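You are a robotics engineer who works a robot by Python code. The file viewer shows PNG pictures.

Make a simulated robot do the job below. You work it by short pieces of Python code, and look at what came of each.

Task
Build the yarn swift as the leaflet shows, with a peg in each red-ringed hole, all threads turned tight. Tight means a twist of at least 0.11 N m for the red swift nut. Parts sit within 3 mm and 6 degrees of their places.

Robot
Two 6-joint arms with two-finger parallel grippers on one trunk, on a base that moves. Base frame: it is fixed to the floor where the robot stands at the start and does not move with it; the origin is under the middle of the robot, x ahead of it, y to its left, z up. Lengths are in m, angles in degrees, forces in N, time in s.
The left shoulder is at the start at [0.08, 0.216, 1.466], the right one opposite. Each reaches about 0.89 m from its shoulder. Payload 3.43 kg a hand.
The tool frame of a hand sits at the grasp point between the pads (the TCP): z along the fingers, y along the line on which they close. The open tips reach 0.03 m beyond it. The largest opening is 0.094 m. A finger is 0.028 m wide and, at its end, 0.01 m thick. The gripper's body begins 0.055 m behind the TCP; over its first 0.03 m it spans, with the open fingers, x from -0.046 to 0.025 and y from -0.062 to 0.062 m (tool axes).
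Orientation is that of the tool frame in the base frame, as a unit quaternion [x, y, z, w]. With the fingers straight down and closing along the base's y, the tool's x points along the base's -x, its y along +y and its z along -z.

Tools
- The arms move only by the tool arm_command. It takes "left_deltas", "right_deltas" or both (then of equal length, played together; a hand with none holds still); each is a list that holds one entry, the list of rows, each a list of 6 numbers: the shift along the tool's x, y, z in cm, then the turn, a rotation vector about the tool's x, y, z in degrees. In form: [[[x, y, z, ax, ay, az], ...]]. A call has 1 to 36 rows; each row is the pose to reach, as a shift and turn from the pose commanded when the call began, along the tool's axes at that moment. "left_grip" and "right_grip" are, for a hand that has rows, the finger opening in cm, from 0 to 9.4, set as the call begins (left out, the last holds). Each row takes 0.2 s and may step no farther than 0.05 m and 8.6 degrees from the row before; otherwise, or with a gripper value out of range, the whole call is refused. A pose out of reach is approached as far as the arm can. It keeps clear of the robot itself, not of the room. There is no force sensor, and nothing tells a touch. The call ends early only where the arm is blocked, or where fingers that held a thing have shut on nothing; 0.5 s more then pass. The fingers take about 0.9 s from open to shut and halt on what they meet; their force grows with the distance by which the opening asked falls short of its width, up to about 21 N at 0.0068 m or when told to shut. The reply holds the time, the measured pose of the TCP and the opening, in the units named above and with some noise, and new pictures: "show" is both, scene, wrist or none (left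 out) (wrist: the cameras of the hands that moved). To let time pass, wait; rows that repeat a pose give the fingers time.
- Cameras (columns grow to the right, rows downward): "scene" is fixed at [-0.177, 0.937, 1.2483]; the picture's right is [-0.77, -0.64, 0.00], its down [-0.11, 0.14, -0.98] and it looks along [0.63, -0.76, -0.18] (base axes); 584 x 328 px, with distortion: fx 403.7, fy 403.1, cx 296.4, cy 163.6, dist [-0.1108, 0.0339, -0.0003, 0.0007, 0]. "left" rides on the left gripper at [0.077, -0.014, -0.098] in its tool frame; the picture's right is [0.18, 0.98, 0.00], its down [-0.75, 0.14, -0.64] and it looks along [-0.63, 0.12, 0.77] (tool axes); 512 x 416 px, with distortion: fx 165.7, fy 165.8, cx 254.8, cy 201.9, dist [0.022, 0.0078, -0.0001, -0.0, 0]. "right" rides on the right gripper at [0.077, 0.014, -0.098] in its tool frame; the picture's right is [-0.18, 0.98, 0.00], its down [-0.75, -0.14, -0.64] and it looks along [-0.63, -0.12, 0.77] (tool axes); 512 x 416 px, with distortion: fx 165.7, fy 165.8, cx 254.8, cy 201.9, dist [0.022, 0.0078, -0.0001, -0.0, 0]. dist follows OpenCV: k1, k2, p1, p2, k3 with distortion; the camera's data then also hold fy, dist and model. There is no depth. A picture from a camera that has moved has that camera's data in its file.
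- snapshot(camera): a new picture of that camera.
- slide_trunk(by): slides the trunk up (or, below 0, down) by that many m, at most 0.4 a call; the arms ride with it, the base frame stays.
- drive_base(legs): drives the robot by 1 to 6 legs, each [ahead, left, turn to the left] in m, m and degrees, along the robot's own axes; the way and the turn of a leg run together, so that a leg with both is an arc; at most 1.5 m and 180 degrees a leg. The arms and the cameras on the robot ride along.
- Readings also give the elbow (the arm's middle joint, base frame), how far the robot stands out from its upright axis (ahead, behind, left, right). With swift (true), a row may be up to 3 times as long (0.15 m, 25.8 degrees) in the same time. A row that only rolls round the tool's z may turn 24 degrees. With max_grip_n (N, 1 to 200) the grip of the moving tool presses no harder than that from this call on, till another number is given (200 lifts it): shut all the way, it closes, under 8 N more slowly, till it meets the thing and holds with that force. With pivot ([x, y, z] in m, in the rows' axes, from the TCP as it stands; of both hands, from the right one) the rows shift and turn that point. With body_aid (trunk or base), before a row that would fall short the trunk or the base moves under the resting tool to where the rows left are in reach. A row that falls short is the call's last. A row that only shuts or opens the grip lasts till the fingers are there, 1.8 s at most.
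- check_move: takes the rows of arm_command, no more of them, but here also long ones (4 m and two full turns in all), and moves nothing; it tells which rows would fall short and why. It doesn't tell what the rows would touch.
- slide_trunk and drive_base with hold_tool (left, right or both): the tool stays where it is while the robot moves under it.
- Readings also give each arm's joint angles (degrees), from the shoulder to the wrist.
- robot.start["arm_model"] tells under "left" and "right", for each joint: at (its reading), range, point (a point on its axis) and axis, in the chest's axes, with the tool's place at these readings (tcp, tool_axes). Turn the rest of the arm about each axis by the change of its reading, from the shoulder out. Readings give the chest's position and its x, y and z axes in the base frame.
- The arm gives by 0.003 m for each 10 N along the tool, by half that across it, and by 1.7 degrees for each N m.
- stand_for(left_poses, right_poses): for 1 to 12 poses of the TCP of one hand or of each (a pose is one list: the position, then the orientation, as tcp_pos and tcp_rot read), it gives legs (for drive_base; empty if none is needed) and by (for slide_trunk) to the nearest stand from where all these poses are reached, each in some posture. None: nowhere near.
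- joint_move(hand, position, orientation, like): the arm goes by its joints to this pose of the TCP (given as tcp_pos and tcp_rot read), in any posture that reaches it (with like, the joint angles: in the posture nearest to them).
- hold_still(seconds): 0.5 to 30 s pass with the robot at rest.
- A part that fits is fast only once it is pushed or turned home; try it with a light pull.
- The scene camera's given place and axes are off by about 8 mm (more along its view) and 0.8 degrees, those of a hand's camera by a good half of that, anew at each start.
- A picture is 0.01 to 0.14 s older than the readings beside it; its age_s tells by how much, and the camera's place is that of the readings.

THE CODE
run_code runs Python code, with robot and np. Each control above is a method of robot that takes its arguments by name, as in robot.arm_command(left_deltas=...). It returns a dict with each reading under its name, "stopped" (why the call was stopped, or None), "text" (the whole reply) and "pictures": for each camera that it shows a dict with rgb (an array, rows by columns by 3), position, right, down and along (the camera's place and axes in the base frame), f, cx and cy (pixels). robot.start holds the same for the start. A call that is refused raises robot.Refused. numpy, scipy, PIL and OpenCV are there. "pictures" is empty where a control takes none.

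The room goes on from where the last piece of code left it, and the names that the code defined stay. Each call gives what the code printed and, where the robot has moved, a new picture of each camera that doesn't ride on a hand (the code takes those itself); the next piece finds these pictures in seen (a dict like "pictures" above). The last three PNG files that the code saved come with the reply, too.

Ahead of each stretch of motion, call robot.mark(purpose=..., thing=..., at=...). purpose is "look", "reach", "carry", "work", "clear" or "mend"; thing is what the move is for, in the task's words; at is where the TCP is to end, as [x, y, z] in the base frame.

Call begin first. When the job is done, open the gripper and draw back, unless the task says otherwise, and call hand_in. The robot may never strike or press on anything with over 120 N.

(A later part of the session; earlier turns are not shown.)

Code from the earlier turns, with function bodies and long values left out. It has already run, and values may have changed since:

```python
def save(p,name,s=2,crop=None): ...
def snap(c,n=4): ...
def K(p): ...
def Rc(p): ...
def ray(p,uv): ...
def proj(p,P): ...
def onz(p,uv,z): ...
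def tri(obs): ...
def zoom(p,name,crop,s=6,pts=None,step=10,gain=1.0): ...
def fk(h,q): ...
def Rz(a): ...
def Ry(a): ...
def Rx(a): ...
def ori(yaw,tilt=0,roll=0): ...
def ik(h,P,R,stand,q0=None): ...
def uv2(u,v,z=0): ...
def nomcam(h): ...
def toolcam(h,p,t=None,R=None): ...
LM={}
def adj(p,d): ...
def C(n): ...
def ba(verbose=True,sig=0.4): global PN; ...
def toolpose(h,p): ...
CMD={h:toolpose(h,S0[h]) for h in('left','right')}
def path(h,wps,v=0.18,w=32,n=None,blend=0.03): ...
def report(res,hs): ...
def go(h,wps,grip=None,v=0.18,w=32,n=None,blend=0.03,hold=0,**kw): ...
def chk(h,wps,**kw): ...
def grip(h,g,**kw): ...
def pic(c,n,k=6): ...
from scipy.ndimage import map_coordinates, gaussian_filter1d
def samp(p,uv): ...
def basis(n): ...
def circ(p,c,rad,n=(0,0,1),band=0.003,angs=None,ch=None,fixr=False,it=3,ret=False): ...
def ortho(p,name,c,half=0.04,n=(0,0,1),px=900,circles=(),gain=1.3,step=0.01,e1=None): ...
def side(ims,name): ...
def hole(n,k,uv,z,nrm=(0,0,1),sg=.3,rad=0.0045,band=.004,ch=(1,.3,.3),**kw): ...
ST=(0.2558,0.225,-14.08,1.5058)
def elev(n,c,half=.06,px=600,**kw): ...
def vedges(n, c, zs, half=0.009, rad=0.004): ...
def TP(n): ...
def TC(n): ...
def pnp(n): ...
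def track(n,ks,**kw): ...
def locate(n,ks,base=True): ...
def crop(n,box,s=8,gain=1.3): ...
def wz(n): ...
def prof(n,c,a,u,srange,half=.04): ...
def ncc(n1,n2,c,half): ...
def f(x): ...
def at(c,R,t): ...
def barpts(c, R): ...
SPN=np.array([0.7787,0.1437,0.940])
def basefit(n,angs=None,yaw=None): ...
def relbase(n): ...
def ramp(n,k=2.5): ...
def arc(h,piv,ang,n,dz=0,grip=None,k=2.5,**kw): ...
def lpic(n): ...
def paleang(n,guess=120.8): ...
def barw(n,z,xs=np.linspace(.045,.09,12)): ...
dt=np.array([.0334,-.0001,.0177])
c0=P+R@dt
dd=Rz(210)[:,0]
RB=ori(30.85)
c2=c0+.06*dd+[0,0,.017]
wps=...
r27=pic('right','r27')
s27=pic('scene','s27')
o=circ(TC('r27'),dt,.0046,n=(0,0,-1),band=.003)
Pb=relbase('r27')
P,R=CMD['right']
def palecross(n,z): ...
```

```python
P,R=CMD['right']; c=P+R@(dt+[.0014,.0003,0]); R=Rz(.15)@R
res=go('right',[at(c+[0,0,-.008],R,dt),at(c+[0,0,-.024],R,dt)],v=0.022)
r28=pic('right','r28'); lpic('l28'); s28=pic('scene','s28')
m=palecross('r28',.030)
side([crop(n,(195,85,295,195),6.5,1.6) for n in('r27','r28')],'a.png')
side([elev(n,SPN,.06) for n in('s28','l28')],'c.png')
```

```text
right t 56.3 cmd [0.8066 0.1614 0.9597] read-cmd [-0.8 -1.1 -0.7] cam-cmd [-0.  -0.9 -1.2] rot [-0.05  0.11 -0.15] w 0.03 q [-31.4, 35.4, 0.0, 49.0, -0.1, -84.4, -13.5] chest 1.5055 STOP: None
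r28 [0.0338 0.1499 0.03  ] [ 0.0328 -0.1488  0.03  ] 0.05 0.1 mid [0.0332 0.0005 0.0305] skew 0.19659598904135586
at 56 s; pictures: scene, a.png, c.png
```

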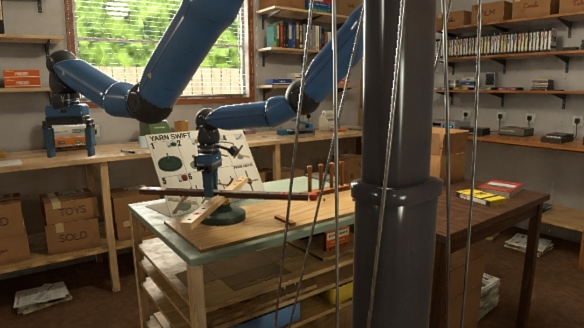

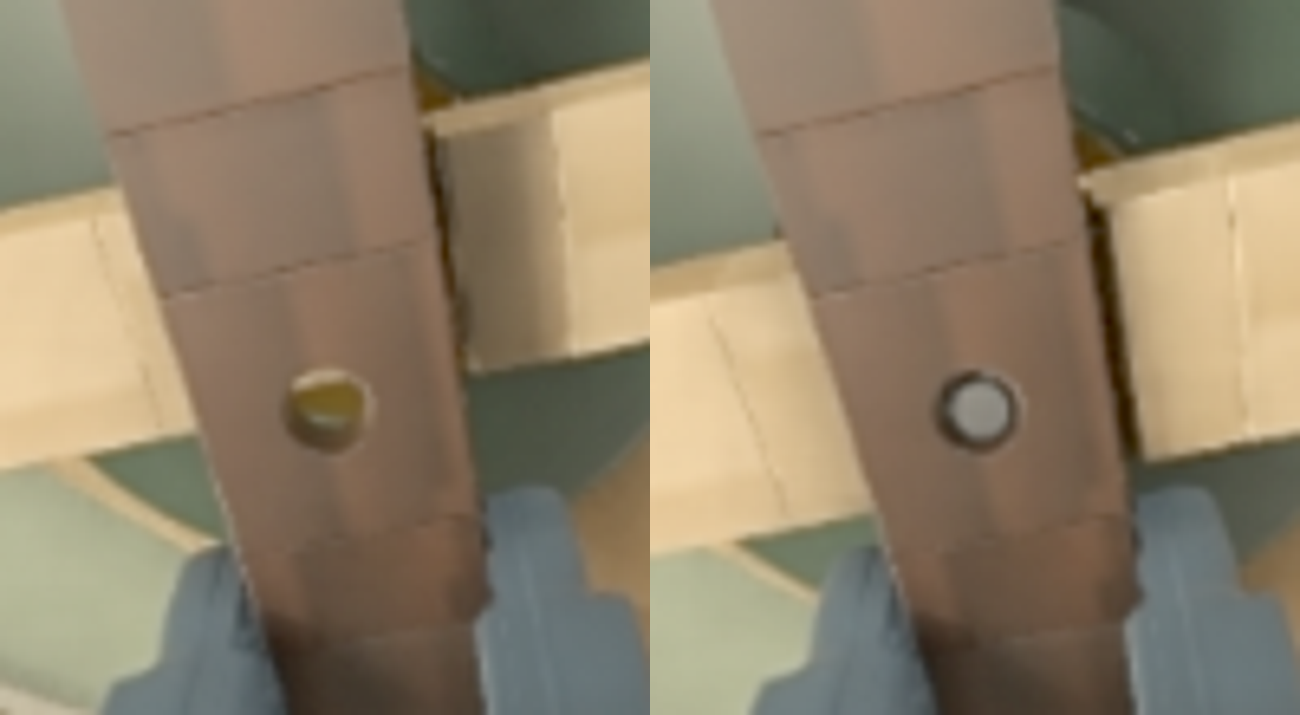

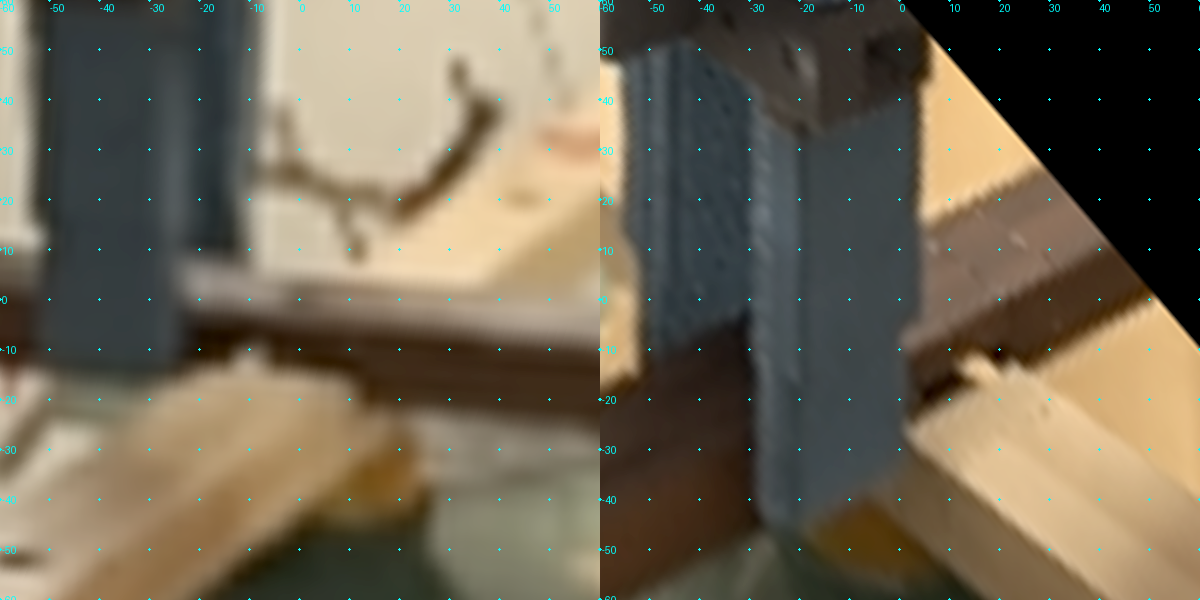

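```python
robot.mark(purpose='work',thing='dark arm',at=[0.807,0.161,0.947])
P,R=CMD['right']
res=go('right',[(P+R@[0,.0003,0]+[0,0,-.0168],None)],v=0.02)
r29=pic('right','r29'); lpic('l29'); s29=pic('scene','s29')
m=palecross('r29',.018); barw('r29',.0177); relbase('r29')
zoom(r29,'b.png',(0,0,512,300),2.6,step=20)
side([elev(n,SPN,.06) for n in('s29','l29')],'c.png')
zoom(s29,'a.png',(130,150,320,250),7,pts=proj(s29,barpts(np.r_[SPN[:2],.92],R)))
```

```text
right t 57.8 cmd [0.8065 0.1617 0.9429] read-cmd [-0.2  0.   4.5] cam-cmd [ 0.7 -0.9  4.1] rot [-0.16  0.21 -0.24] w 0.03 q [-31.4, 36.9, 0.0, 43.8, -0.1, -80.9, -13.5] chest 1.5062 STOP: None
r29 [0.0337 0.1496 0.018 ] [ 0.0324 -0.1499  0.018 ] 0.06 0.06 mid [ 0.033  -0.0002  0.0181] skew 0.24431754325455662
r29 width 0.030466666666666666 mid -0.00012499999999999954 yaw 1.145915590261645
r29 TCP by base [0.8062 0.1604 0.9467] (np.float64(247.33), np.float64(126.28)) 0.25
at 58 s; pictures: scene, b.png, c.png, a.png
```

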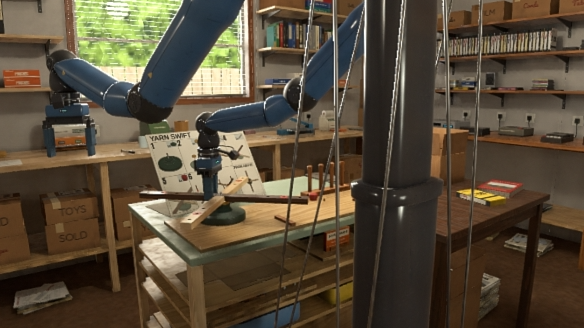

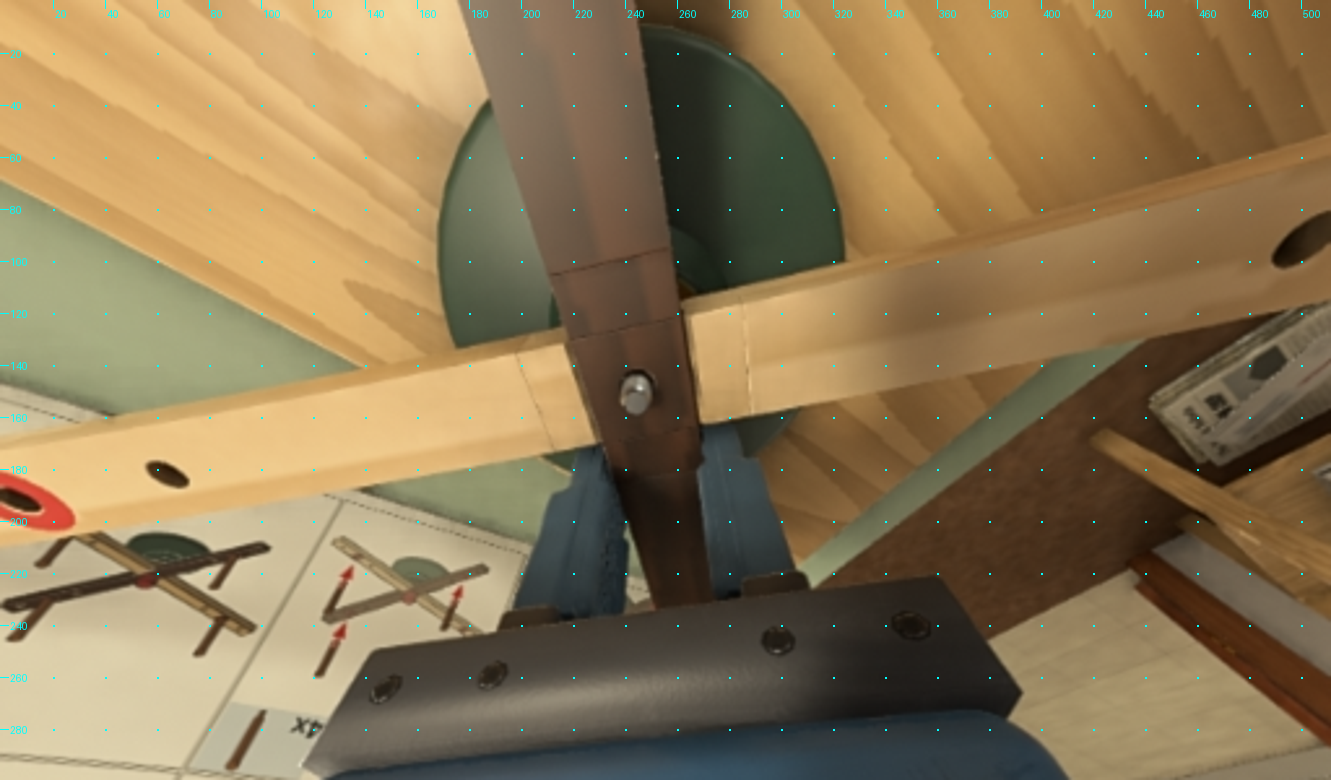

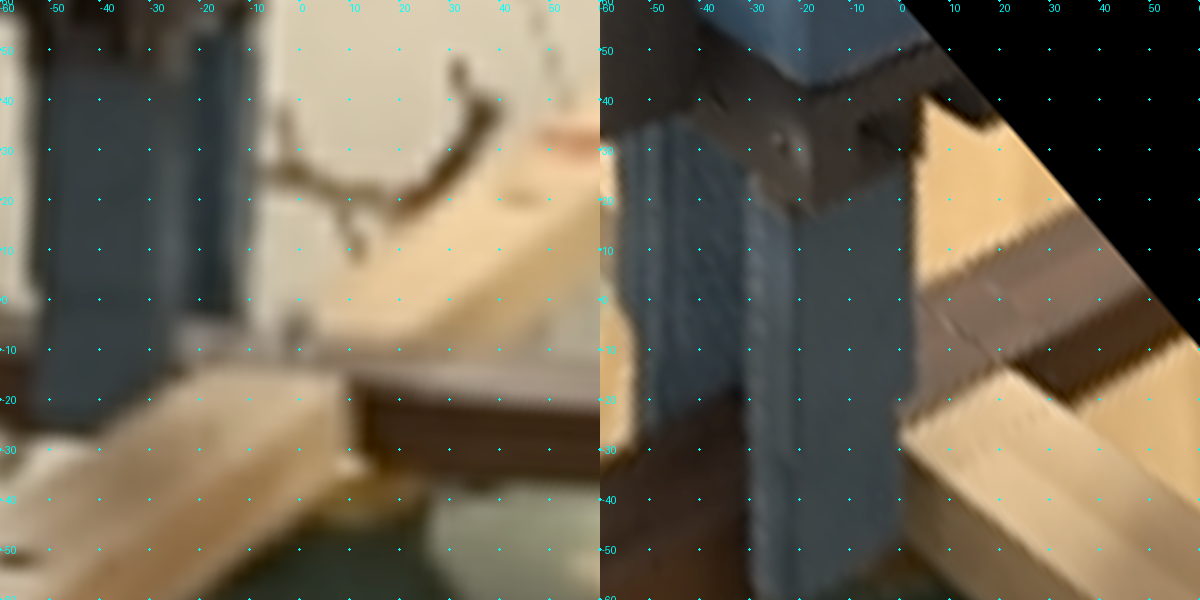

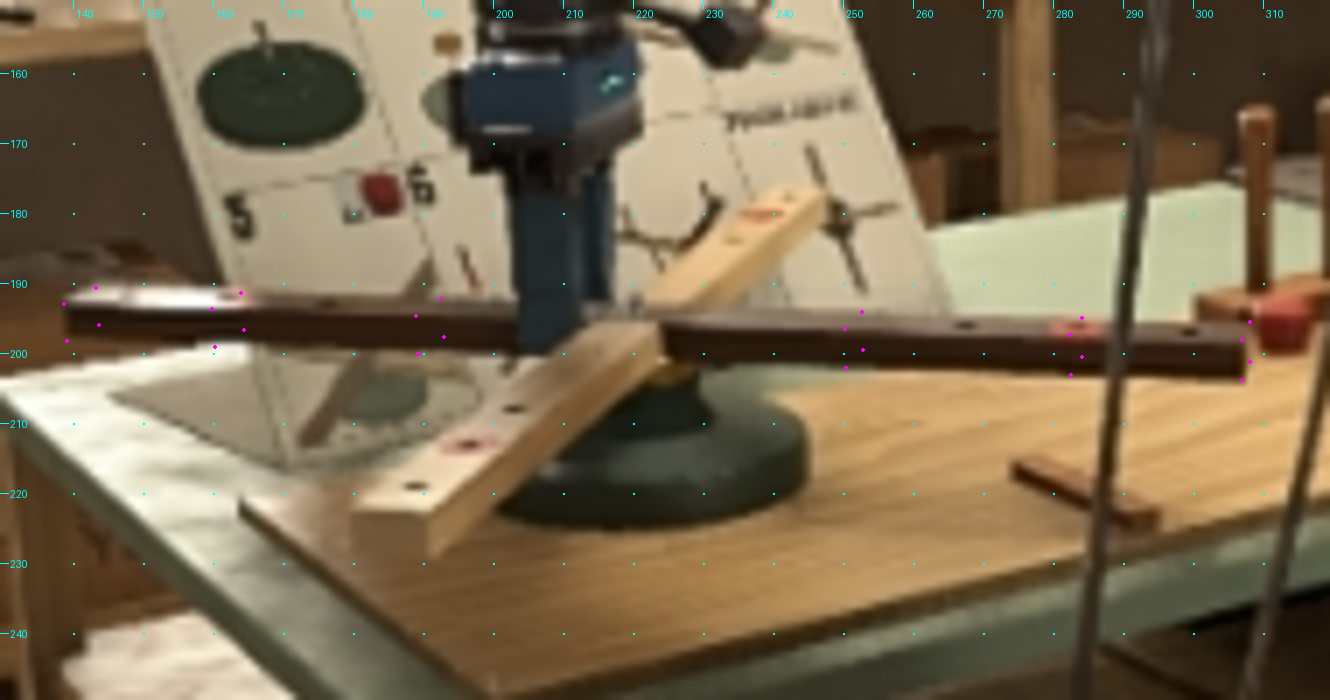

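```python
nt=np.array([0.676,-0.199,0.879])
print(tri([(C('s0'),(312.6,193)),(C('l0'),(16,114)),(C('l1'),(47,243.5))]))
side([elev(n,nt,.04,px=450) for n in('s29','l0','l1')],'a.png')
side([ortho(C(n),None,nt,half=.05,px=600,circles=[.015]) for n in('l0','l1')],'b.png')
pg=[tri([(C('s0'),(309,165.8)),(C('l1'),(18,286))]),tri([(C('s0'),(331,162.8)),(C('r4'),(151.5,235))]),tri([(C('s0'),(341.3,161.5)),(C('r4'),(94,227.5))])]
print(pg)
print(tri([(C('s0'),(309.2,190.6)),(C('l1'),(55,252.5))]),tri([(C('s0'),(330.9,186.7)),(C('r4'),(181,187.5))]),tri([(C('s0'),(341.3,184.7)),(C('r4'),(142,180))]))
side([elev(n,pg[2][0]-[0,0,.05],.08,px=680) for n in('s0','r4')],'c.png')
```

```text
(array([ 0.6817, -0.208 ,  0.875 ]), [0.001, 0.0007, 0.0016])
[(array([ 0.7231, -0.2402,  0.9667]), [0.0016, 0.0016]), (array([ 0.6975, -0.3511,  0.9657]), [0.0011, 0.0011]), (array([ 0.6841, -0.4043,  0.965 ]), [0.0009, 0.0009])]
(array([ 0.7207, -0.2378,  0.8727]), [0.0006, 0.0006]) (array([ 0.6994, -0.3526,  0.8692]), [0.0001, 0.0001]) (array([ 0.6854, -0.4066,  0.8691]), [0.0, 0.0])
at 58 s; pictures: a.png, b.png, c.png
```

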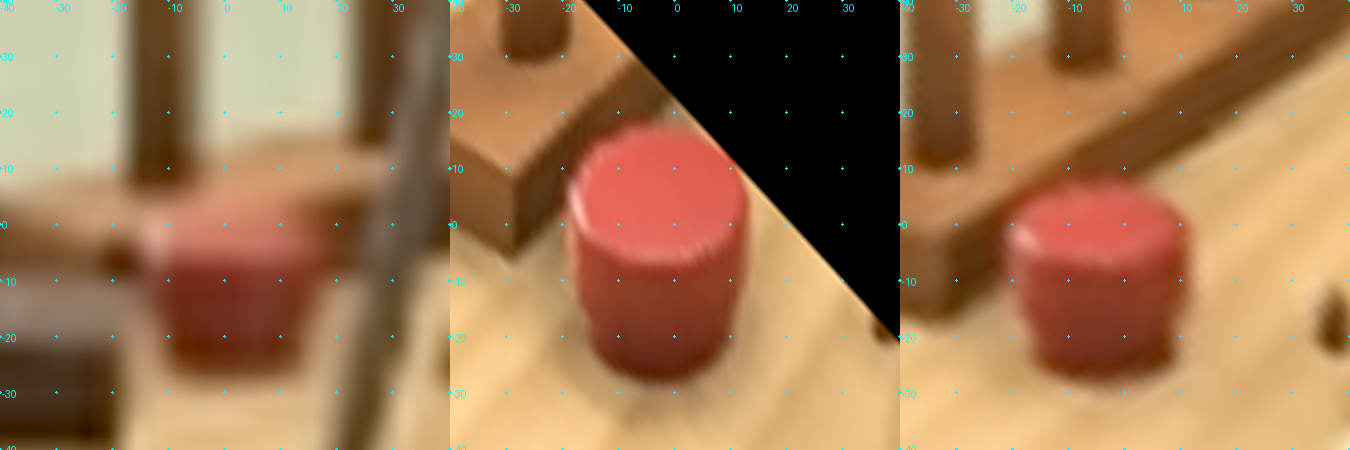

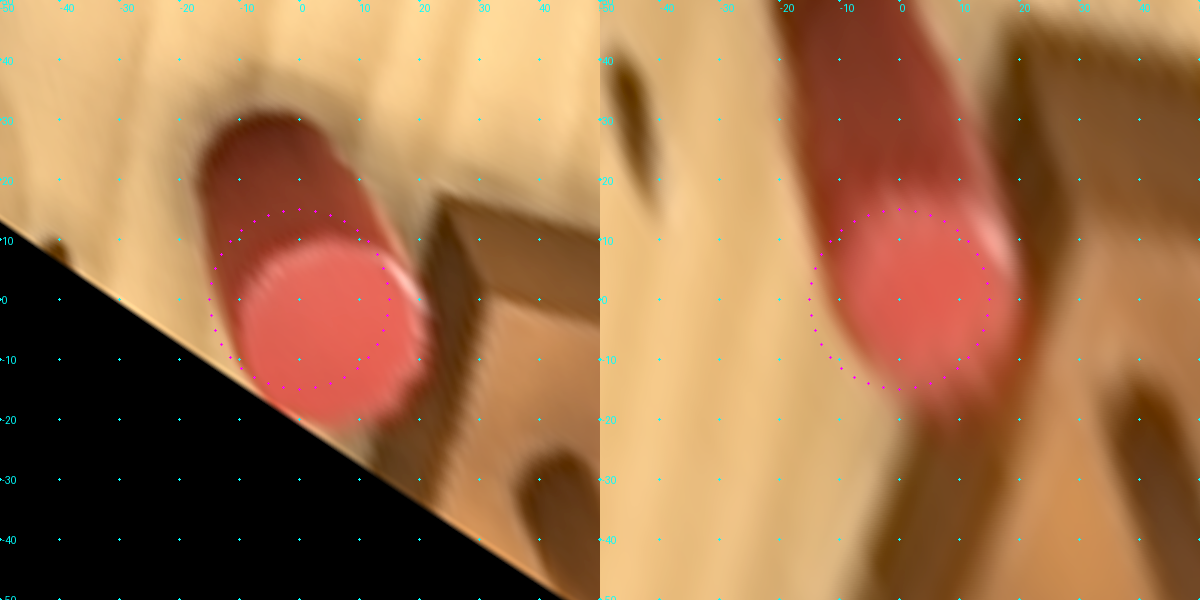

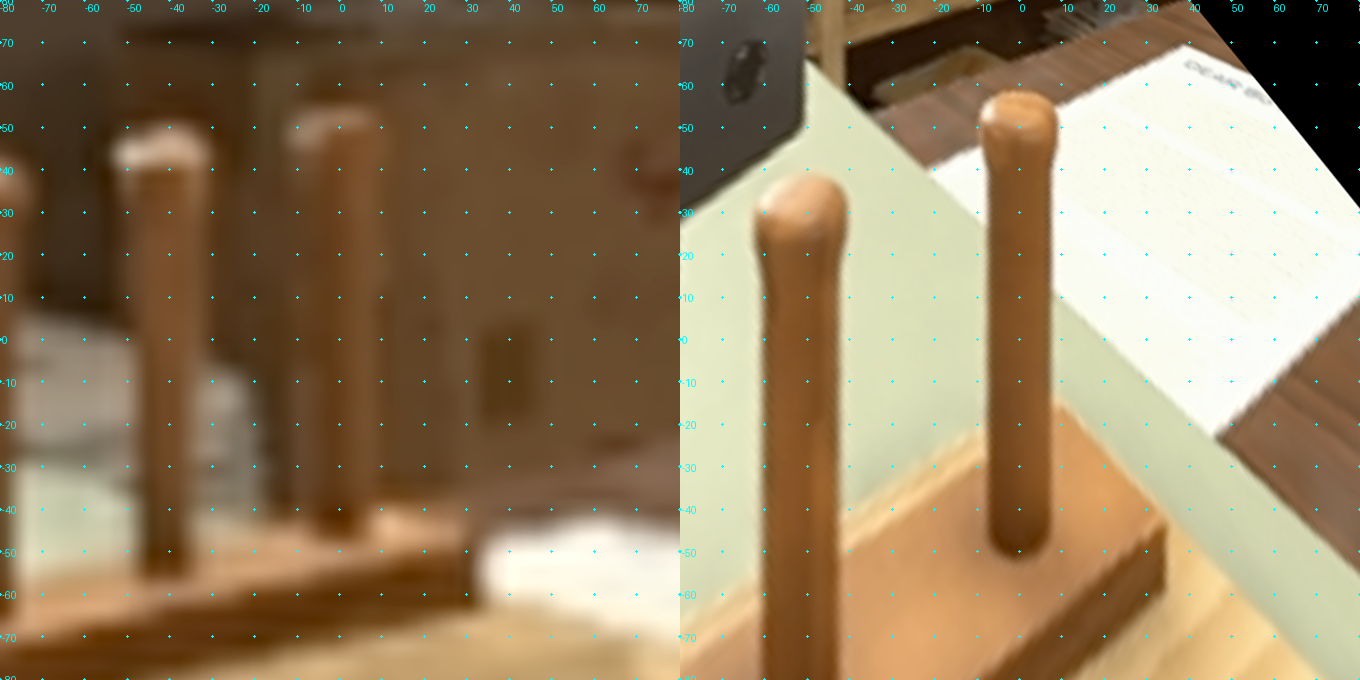

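```python
robot.mark(purpose='clear',thing='dark arm',at=[0.807,0.161,0.995])
c=CMD['right'][0].copy(); c[2]=0.9468
res=go('right',[(c,None)],n=1)
res=grip('right',4.6)
NT=np.array([0.6818,-0.2065,0.876]); RN=ori(136)
print(ik('right',NT+[0,0,.014],RN,ST,[13,14,0,77,0,-91,-150]))
robot.mark(purpose='reach',thing='red swift nut',at=list(NT+[0,0,.014]))
wps=[(c+[0,0,.05],None),((0.745,-0.02,0.995),ori(85)),(NT+[0,0.004,.075],ori(134)),(NT+[0,0,.046],RN)]
chk('right',wps,v=.2,w=40,blend=.025)
res=go('right',wps,v=.2,w=40,blend=.025)
r30=pic('right','r30'); lpic('l30'); s30=pic('scene','s30'); print(paleang('l30'))
zoom(r30,'b.png',(0,0,512,300),2.6,step=20)
zoom(C('l30'),'a.png',(0,0,260,300),3.5,step=20)
ortho(TC('r30'),'c.png',(0,0,.046),half=.05,n=(0,0,-1),px=900,circles=[.016])
```

```text
right t 58.2 cmd [0.8065 0.1617 0.9468] read-cmd [-0.1  0.   0.6] cam-cmd [ 0.8 -0.9  0.2] rot [-0.13  0.27 -0.23] w 0.03 q [-31.4, 36.5, 0.0, 44.7, 0.0, -81.4, -13.4] chest 1.5061 STOP: None
right t 58.9 cmd [0.8065 0.1617 0.9468] read-cmd [ 0.6 -0.1 -0.1] cam-cmd [ 1.8 -0.7  0.2] rot [-0.09  0.25 -0.28] w 0.0457 q [-31.4, 36.6, 0.0, 44.3, 0.0, -81.2, -13.4] chest 1.5062 STOP: None
(array([  13.,   17.,    0.,   67.,   -0.,  -83., -163.]), 0.0, array([ 0.4 , -0.07,  1.17]))
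17 every row is in reach
right t 62.7 cmd [ 0.6818 -0.2065  0.922 ] read-cmd [-1.6 -1.1 -1.2] cam-cmd [-0.7 -0.4 -0.8] rot [ 0.14 -0.19 -0.2 ] w 0.0457 q [12.9, 15.6, 0.0, 73.7, 0.2, -89.2, -162.8] chest 1.5062 STOP: None
[121.04, 120.85, 120.75]
120.87397842325643
at 63 s; pictures: scene, b.png, a.png, c.png
```

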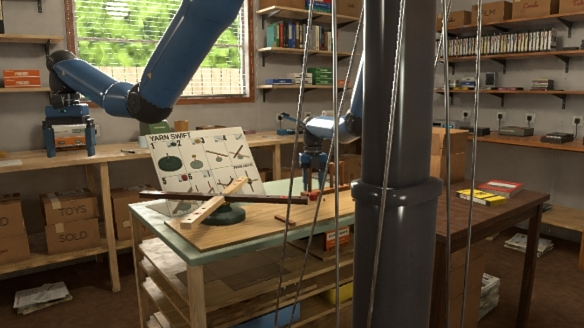

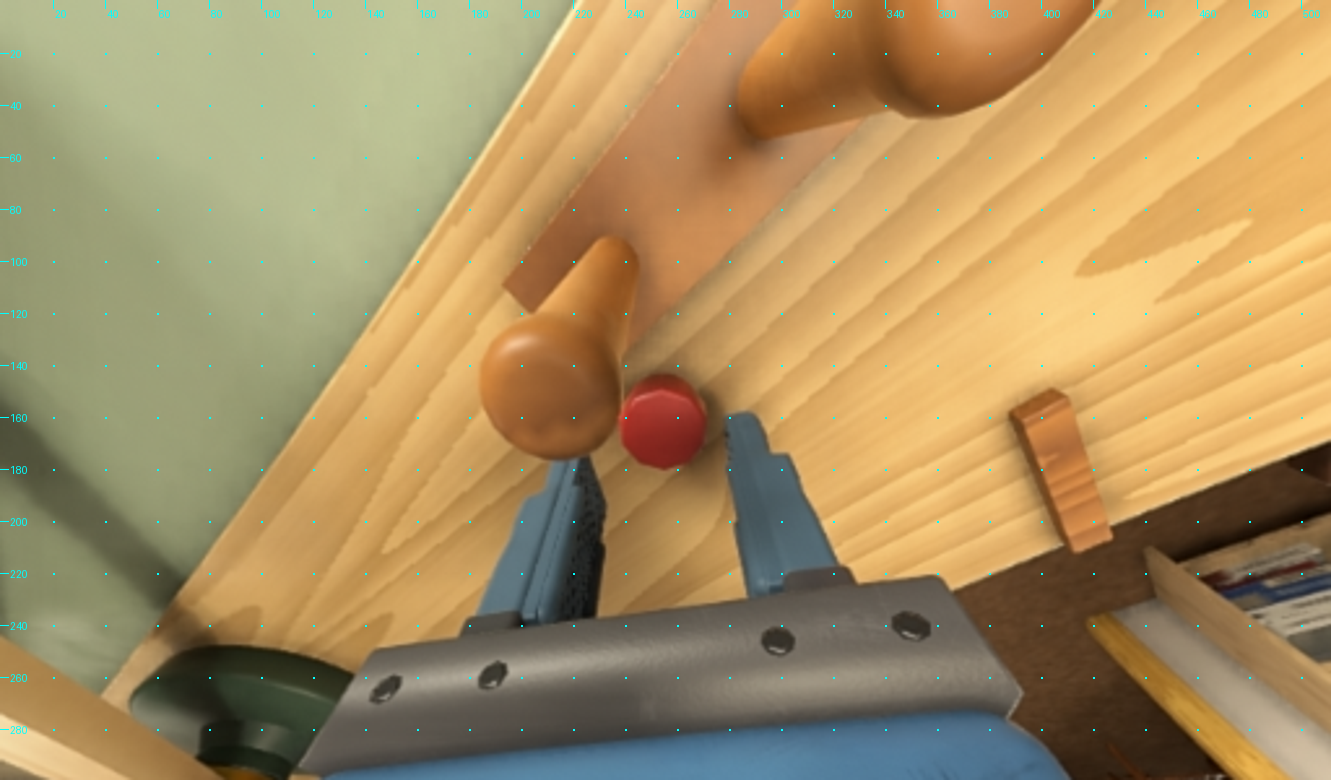

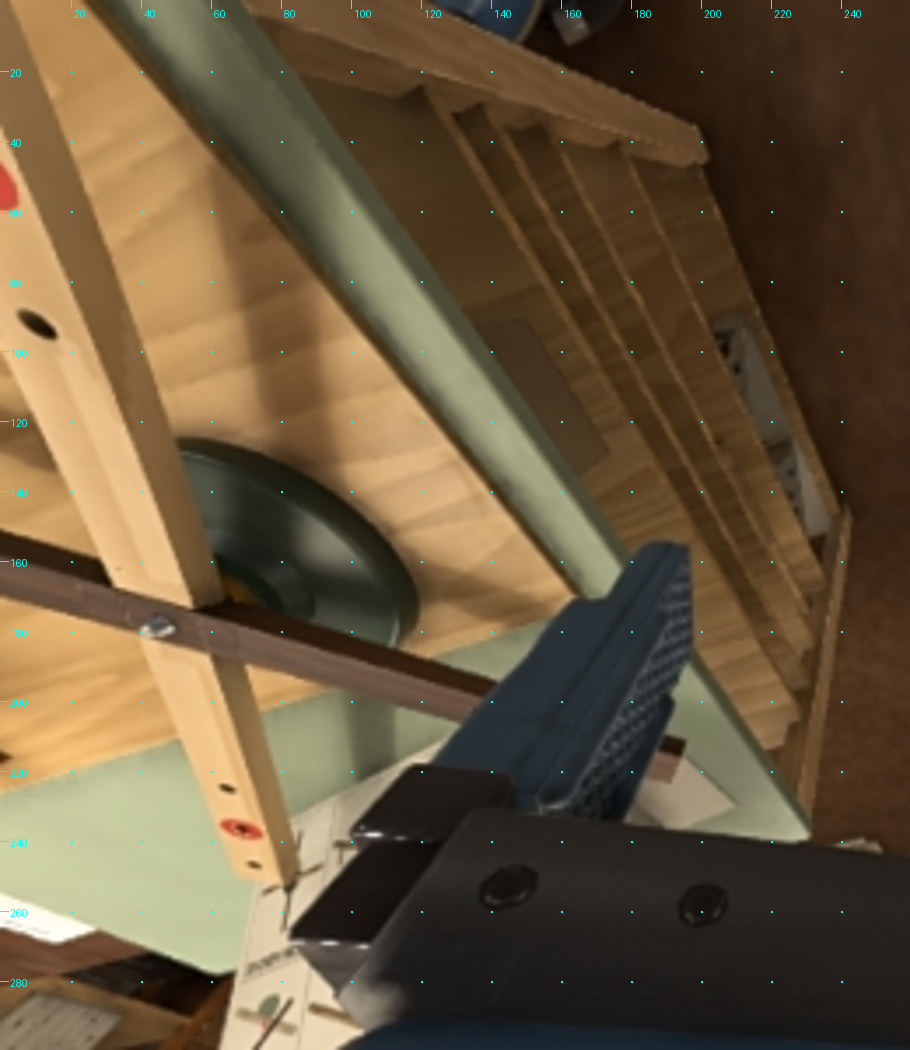

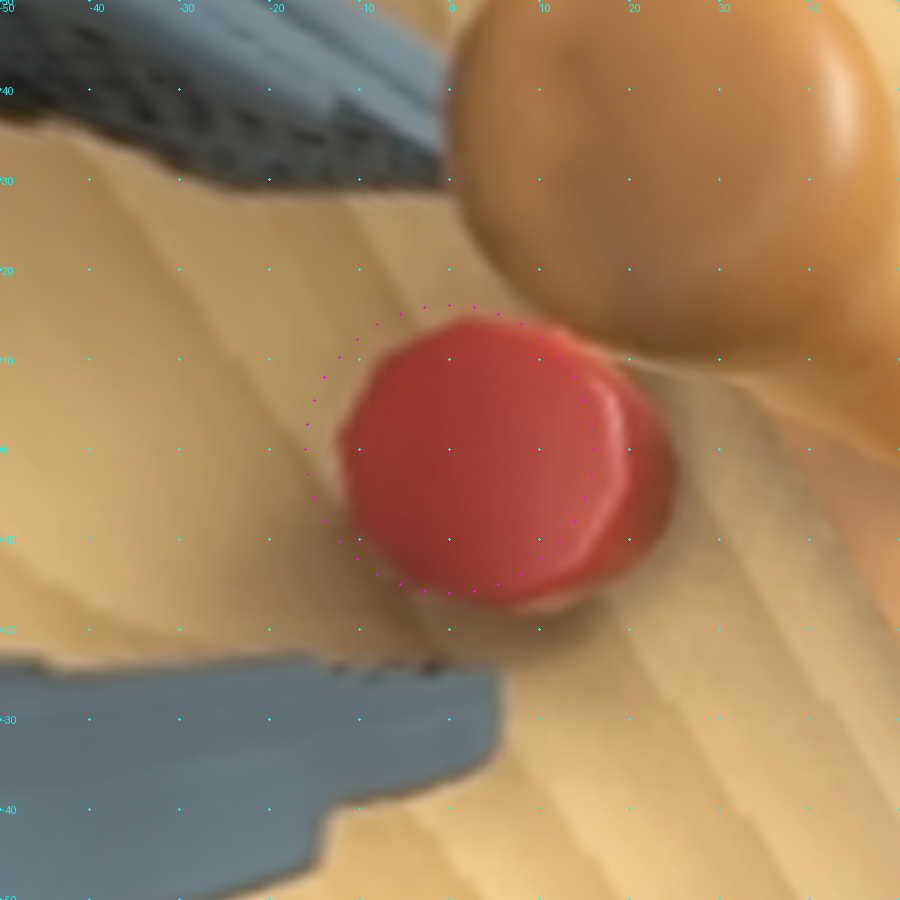

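```python
P,R=TP('r30')
o1=circ(r30,P+R@[.0038,.0015,.046],.0157,angs=range(40,250,4),band=.002); print(o1)
o2=circ(C('l0'),(0.6815,-0.2045,0.879),.0155,band=.003); print(o2)
X,e=tri([(r30,o1[2]),(C('l0'),o2[2])]); print(X,e, tri([(r30,o1[2]),(C('l1'),proj(C('l1'),(0.6815,-.2005,.879))[0])]),tri([(r30,o1[2]),(C('s0'),(312.6,193.3))]))
nt_=R.T@(X-P); print(nt_)
side([elev(n,X,.04,px=450,step=.005) for n in('s29','l0','l1')],'a.png')
zoom(s30,'b.png',(285,125,365,210),11,gain=1.8)
```

```text
(array([ 0.6831, -0.2102,  0.8752]), np.float64(0.0157), (np.float64(254.48), np.float64(165.75)), 0.2)
(array([ 0.6816, -0.2048,  0.879 ]), np.float64(0.0159), (np.float64(16.54), np.float64(115.03)), 0.23)
[ 0.6833 -0.2099  0.8748] [0.0003, 0.0003] (array([ 0.6835, -0.21  ,  0.8751]), [0.0005, 0.0005]) (array([ 0.6829, -0.2097,  0.8744]), [0.0001, 0.0001])
[0.0036 0.0008 0.0464]
at 63 s; pictures: a.png, b.png
```

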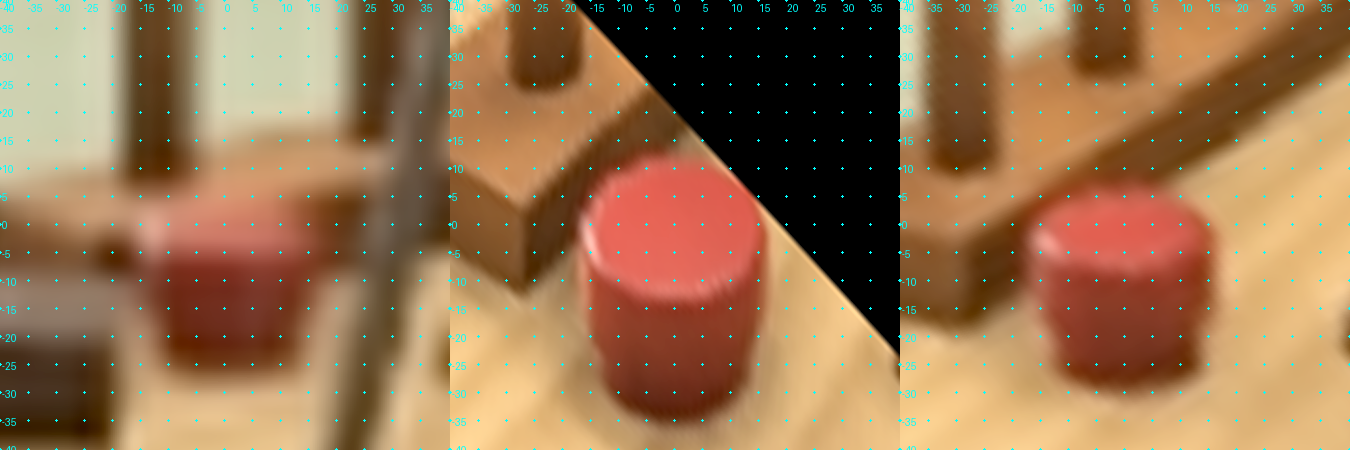

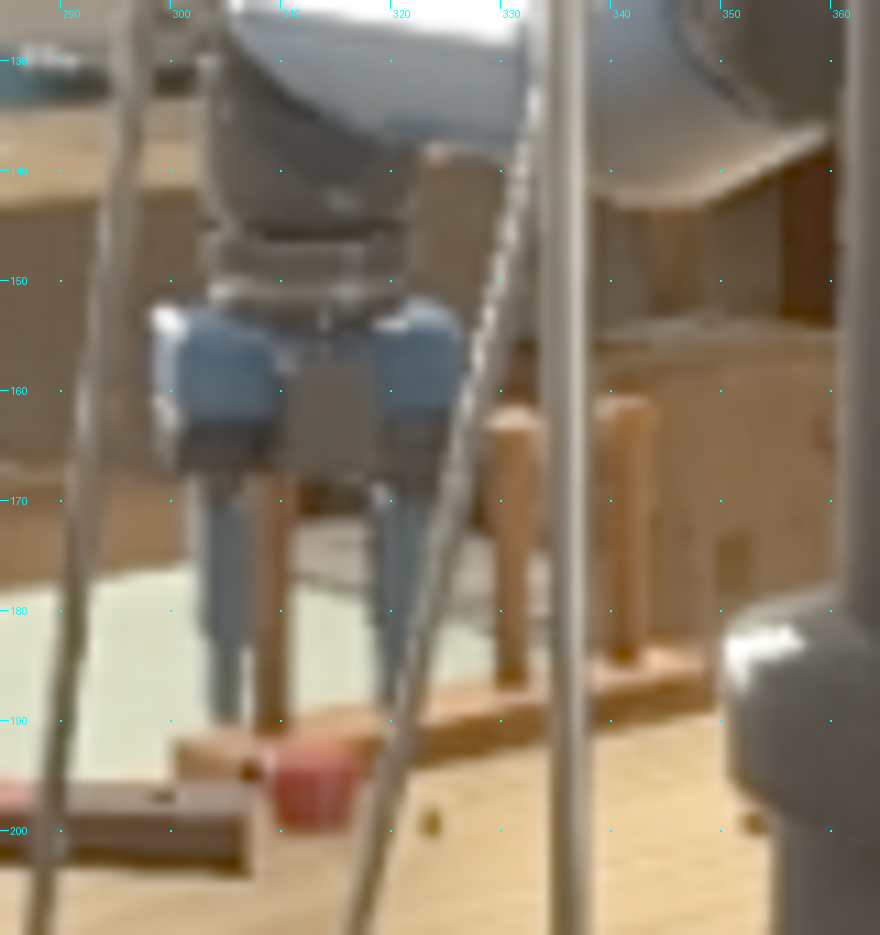

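```python
P,R=CMD['right']
res=go('right',[(P+R@[.0035,.001,.014],None),(P+R@[.0035,.001,.030],None)],grip=4.1,v=0.05)
r31=pic('right','r31')
o=circ(TC('r31'),(0,0,.0164),.0157,n=(0,0,-1),angs=range(85,265,4),band=.003); print(o)
res=grip('right',0)
r32=pic('right','r32'); s32=pic('scene','s32')
o=circ(TC('r32'),(0,0,.0164),.0157,n=(0,0,-1),angs=range(85,265,4),band=.003); print(o)
side([ortho(TC(n),None,(0,0,.0164),half=.035,n=(0,0,-1),px=650,circles=[.016],step=.005) for n in('r31','r32')],'a.png')
zoom(r32,'b.png',(0,0,512,300),2.6,step=20)
```

```text
right t 64.2 cmd [ 0.6836 -0.2097  0.892 ] read-cmd [-1.4 -1.8 -2.2] cam-cmd [-2.1 -0.5  0.1] rot [ 0.12 -0.12 -0.21] w 0.0407 q [13.1, 17.0, 0.0, 66.3, 0.2, -83.3, -163.0] chest 1.5062 STOP: None
(array([ 0.001 , -0.0005,  0.0164]), np.float64(0.01536), (np.float64(253.25), np.float64(185.62)), 0.17)
right t 65.0 cmd [ 0.6836 -0.2097  0.892 ] read-cmd [-1.1 -1.9 -2.5] cam-cmd [-1.9 -0.6 -0.3] rot [ 0.12 -0.11 -0.21] w 0.0323 q [13.1, 17.1, 0.0, 66.1, 0.2, -83.2, -163.0] chest 1.5062 STOP: None
(array([ 0.0015, -0.0004,  0.0164]), np.float64(0.01621), (np.float64(253.27), np.float64(185.15)), 0.26)
at 65 s; pictures: scene, a.png, b.png
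```

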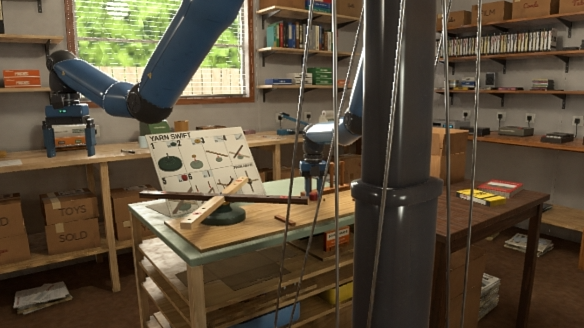

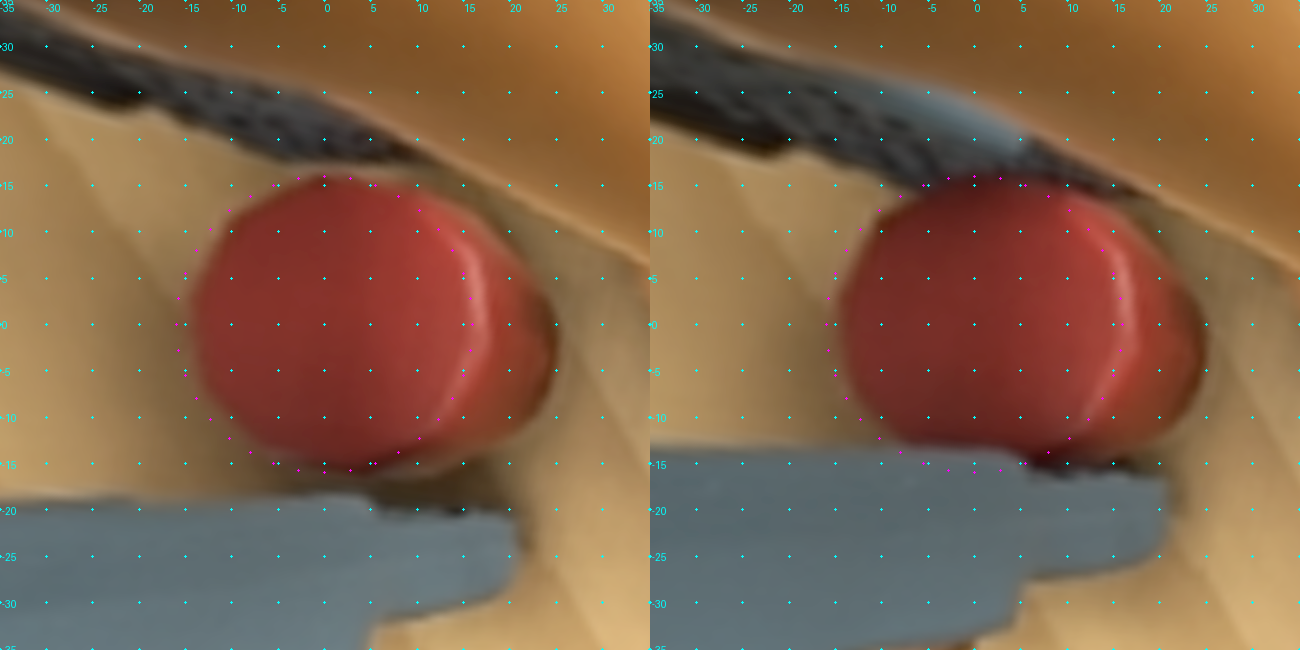

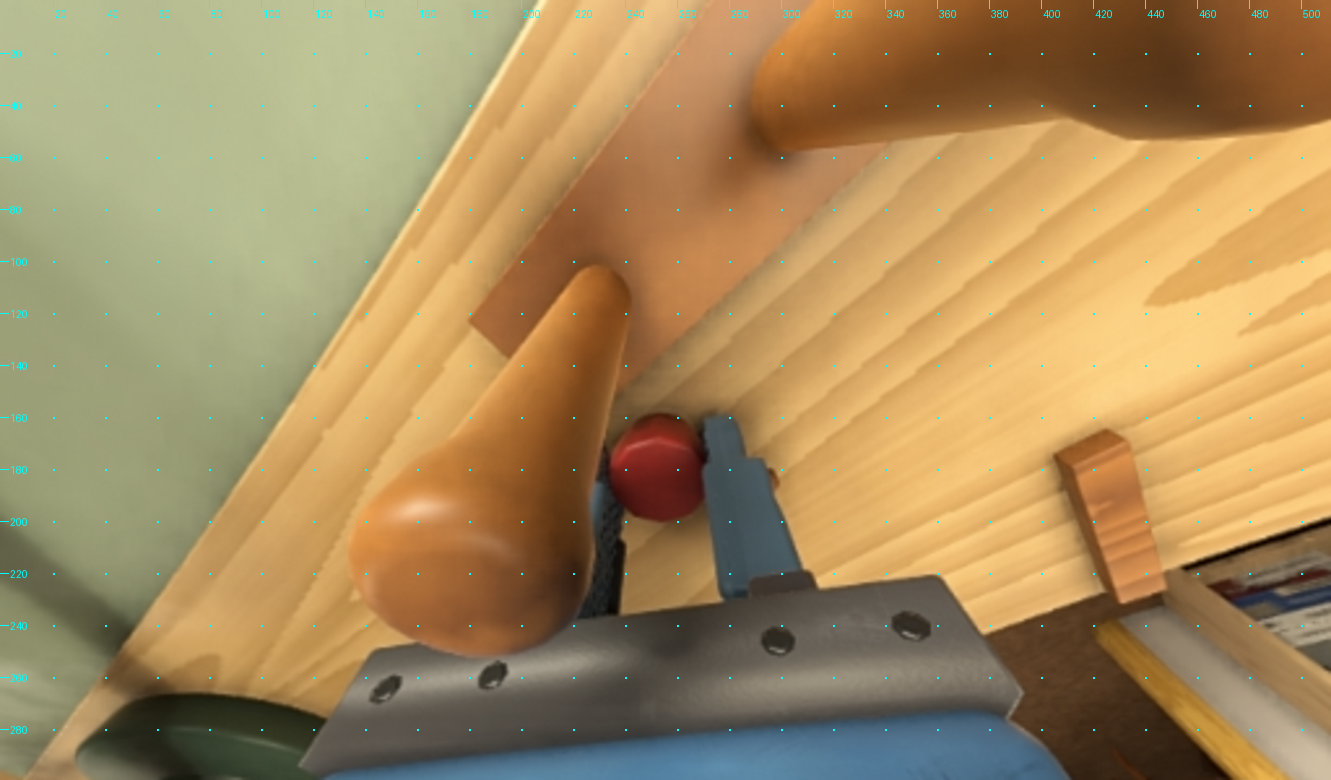

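```python
nt_=np.array([.0011,0,.0408]); RN=ori(181)
robot.mark(purpose='carry',thing='red swift nut',at=[0.779,0.144,0.979])
c=CMD['right'][0]
wps=[(c+[-.003,.003,.045],None),((0.70,-0.10,0.995),ori(150)),at(SPN+[0,-.04,.016],ori(177),nt_),at(SPN+[0,0.0008,.0065],RN,nt_)]
chk('right',wps,v=.2,blend=.03)
res=go('right',wps,v=.2,blend=.03)
r33=pic('right','r33'); lpic('l33'); s33=pic('scene','s33')
o=circ(TC('r33'),(0.001,0,.0168),.0157,n=(0,0,-1),angs=range(95,265,4),band=.002); print(o)
Pb=relbase('r33'); print(Pb+TP('r33')[1]@nt_-LM['base_c'])
zoom(r33,'b.png',(0,0,512,300),2.6,step=20)
side([elev(n,SPN,.04,step=.005) for n in('s33','l33')],'c.png')
```

```text
13 every row is in reach
right t 68.0 cmd [0.7776 0.1445 0.9873] read-cmd [ 0.5 -1.3 -2.1] cam-cmd [ 1.7 -1.1 -1.8] rot [-0.4  -0.12 -0.47] w 0.0323 q [-30.7, 27.8, 0.0, 66.6, -0.3, -94.5, -163.9] chest 1.5062 STOP: None
(array([ 0.0014, -0.0005,  0.0168]), np.float64(0.01619), (np.float64(253.17), np.float64(184.96)), 0.26)
r33 TCP by base [0.779  0.1432 0.9858] (np.float64(253.45), np.float64(144.19)) 0.26
[ 0.0017 -0.0005  0.0737]
at 68 s; pictures: scene, b.png, c.png
```

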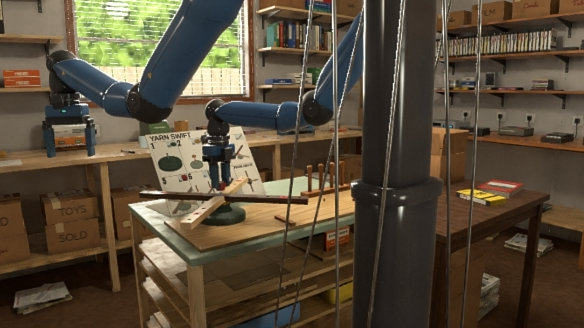

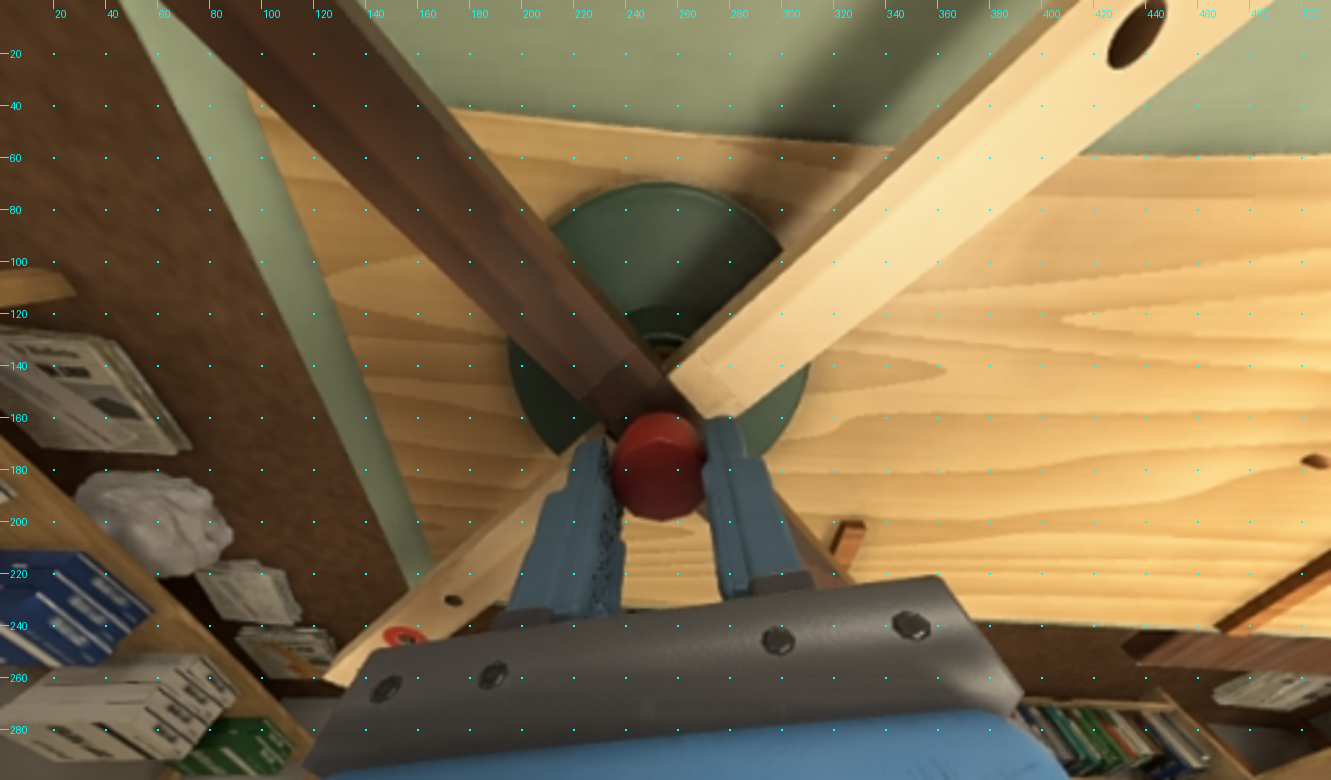

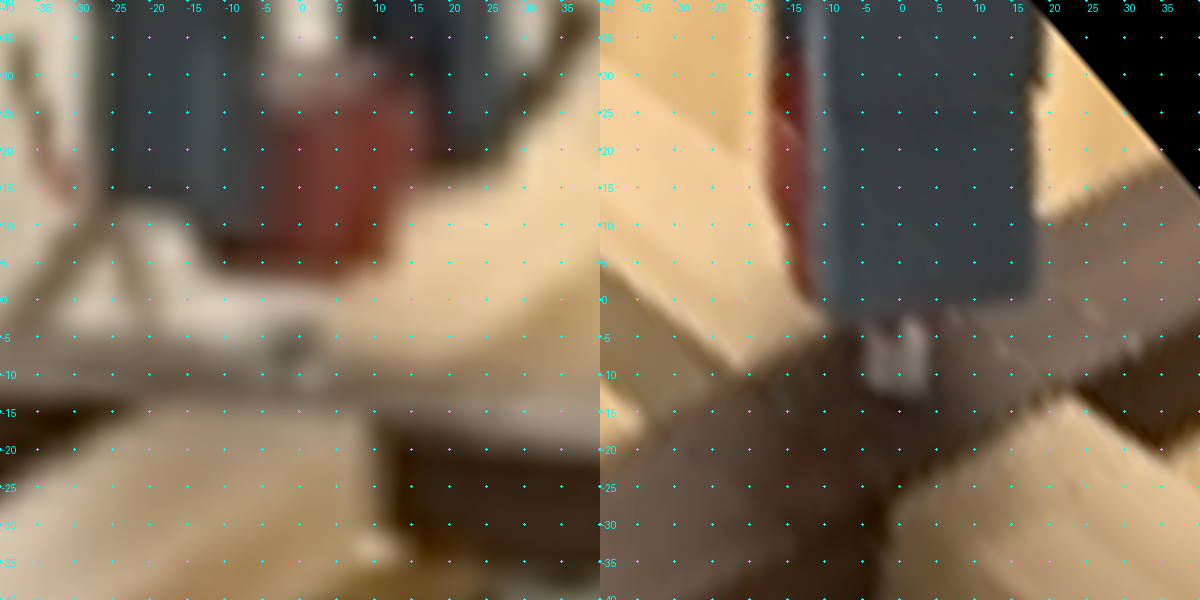

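```python
c=CMD['right'][0]+[-.0012,.0009,0]
res=go('right',[(c+[0,0,-.002],None),(c+[0,0,-.0095],None)],v=.015)
r34=pic('right','r34'); lpic('l34'); s34=pic('scene','s34')
def basefit(n,angs=None,yaw=None):
    p=C(n); c=LM['base_c']; angs=[]
    for a in range(0,360,3):
        d=Rz(a)[:,0]; v=samp(p,proj(p,[c+.068*d,c+.080*d]))
        if v[0][1]>=v[0][0]*.98 and v[0][1]>v[0][2]*1.08 and v[1][0]>v[1][1]*1.1 and (p['position']-c)@d<.074: angs.append(a)
    return circ(p,c,0.074,angs=angs,band=.004)
def nutfit(n):
    o=circ(TC(n),(0.001,0,.0168),.0157,n=(0,0,-1),angs=range(115,245,3),band=.003,fixr=True); print(n,'nut',o[0],o[3]); return o[0]
for n in('r33','r34'):
    nutfit(n); Pb=relbase(n); print(Pb+TP(n)[1]@nt_-LM['base_c'])
side([elev(n,SPN,.04,step=.005) for n in('s34','l34')],'c.png')
side([crop(n,(215,125,295,215),8,1.5) for n in('r33','r34')],'a.png')
```

```text
right t 69.3 cmd [0.7764 0.1454 0.9778] read-cmd [ 1.1 -1.  -0.9] cam-cmd [ 1.  -0.9 -0.8] rot [-0.43  0.11 -0.53] w 0.0323 q [-30.8, 27.7, 0.0, 65.3, -0.3, -93.1, -163.8] chest 1.5062 STOP: None
r33 nut [ 0.0009 -0.0002  0.0168] 0.18
r33 TCP by base [0.7786 0.1432 0.9855] (np.float64(253.46), np.float64(143.99)) 0.19
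[ 0.0014 -0.0004  0.0734]
r34 nut [ 0.0008 -0.0002  0.0168] 0.19
r34 TCP by base [0.7781 0.1441 0.9775] (np.float64(253.97), np.float64(145.45)) 0.21
[0.0006 0.0004 0.0654]
at 69 s; pictures: scene, c.png, a.png
```

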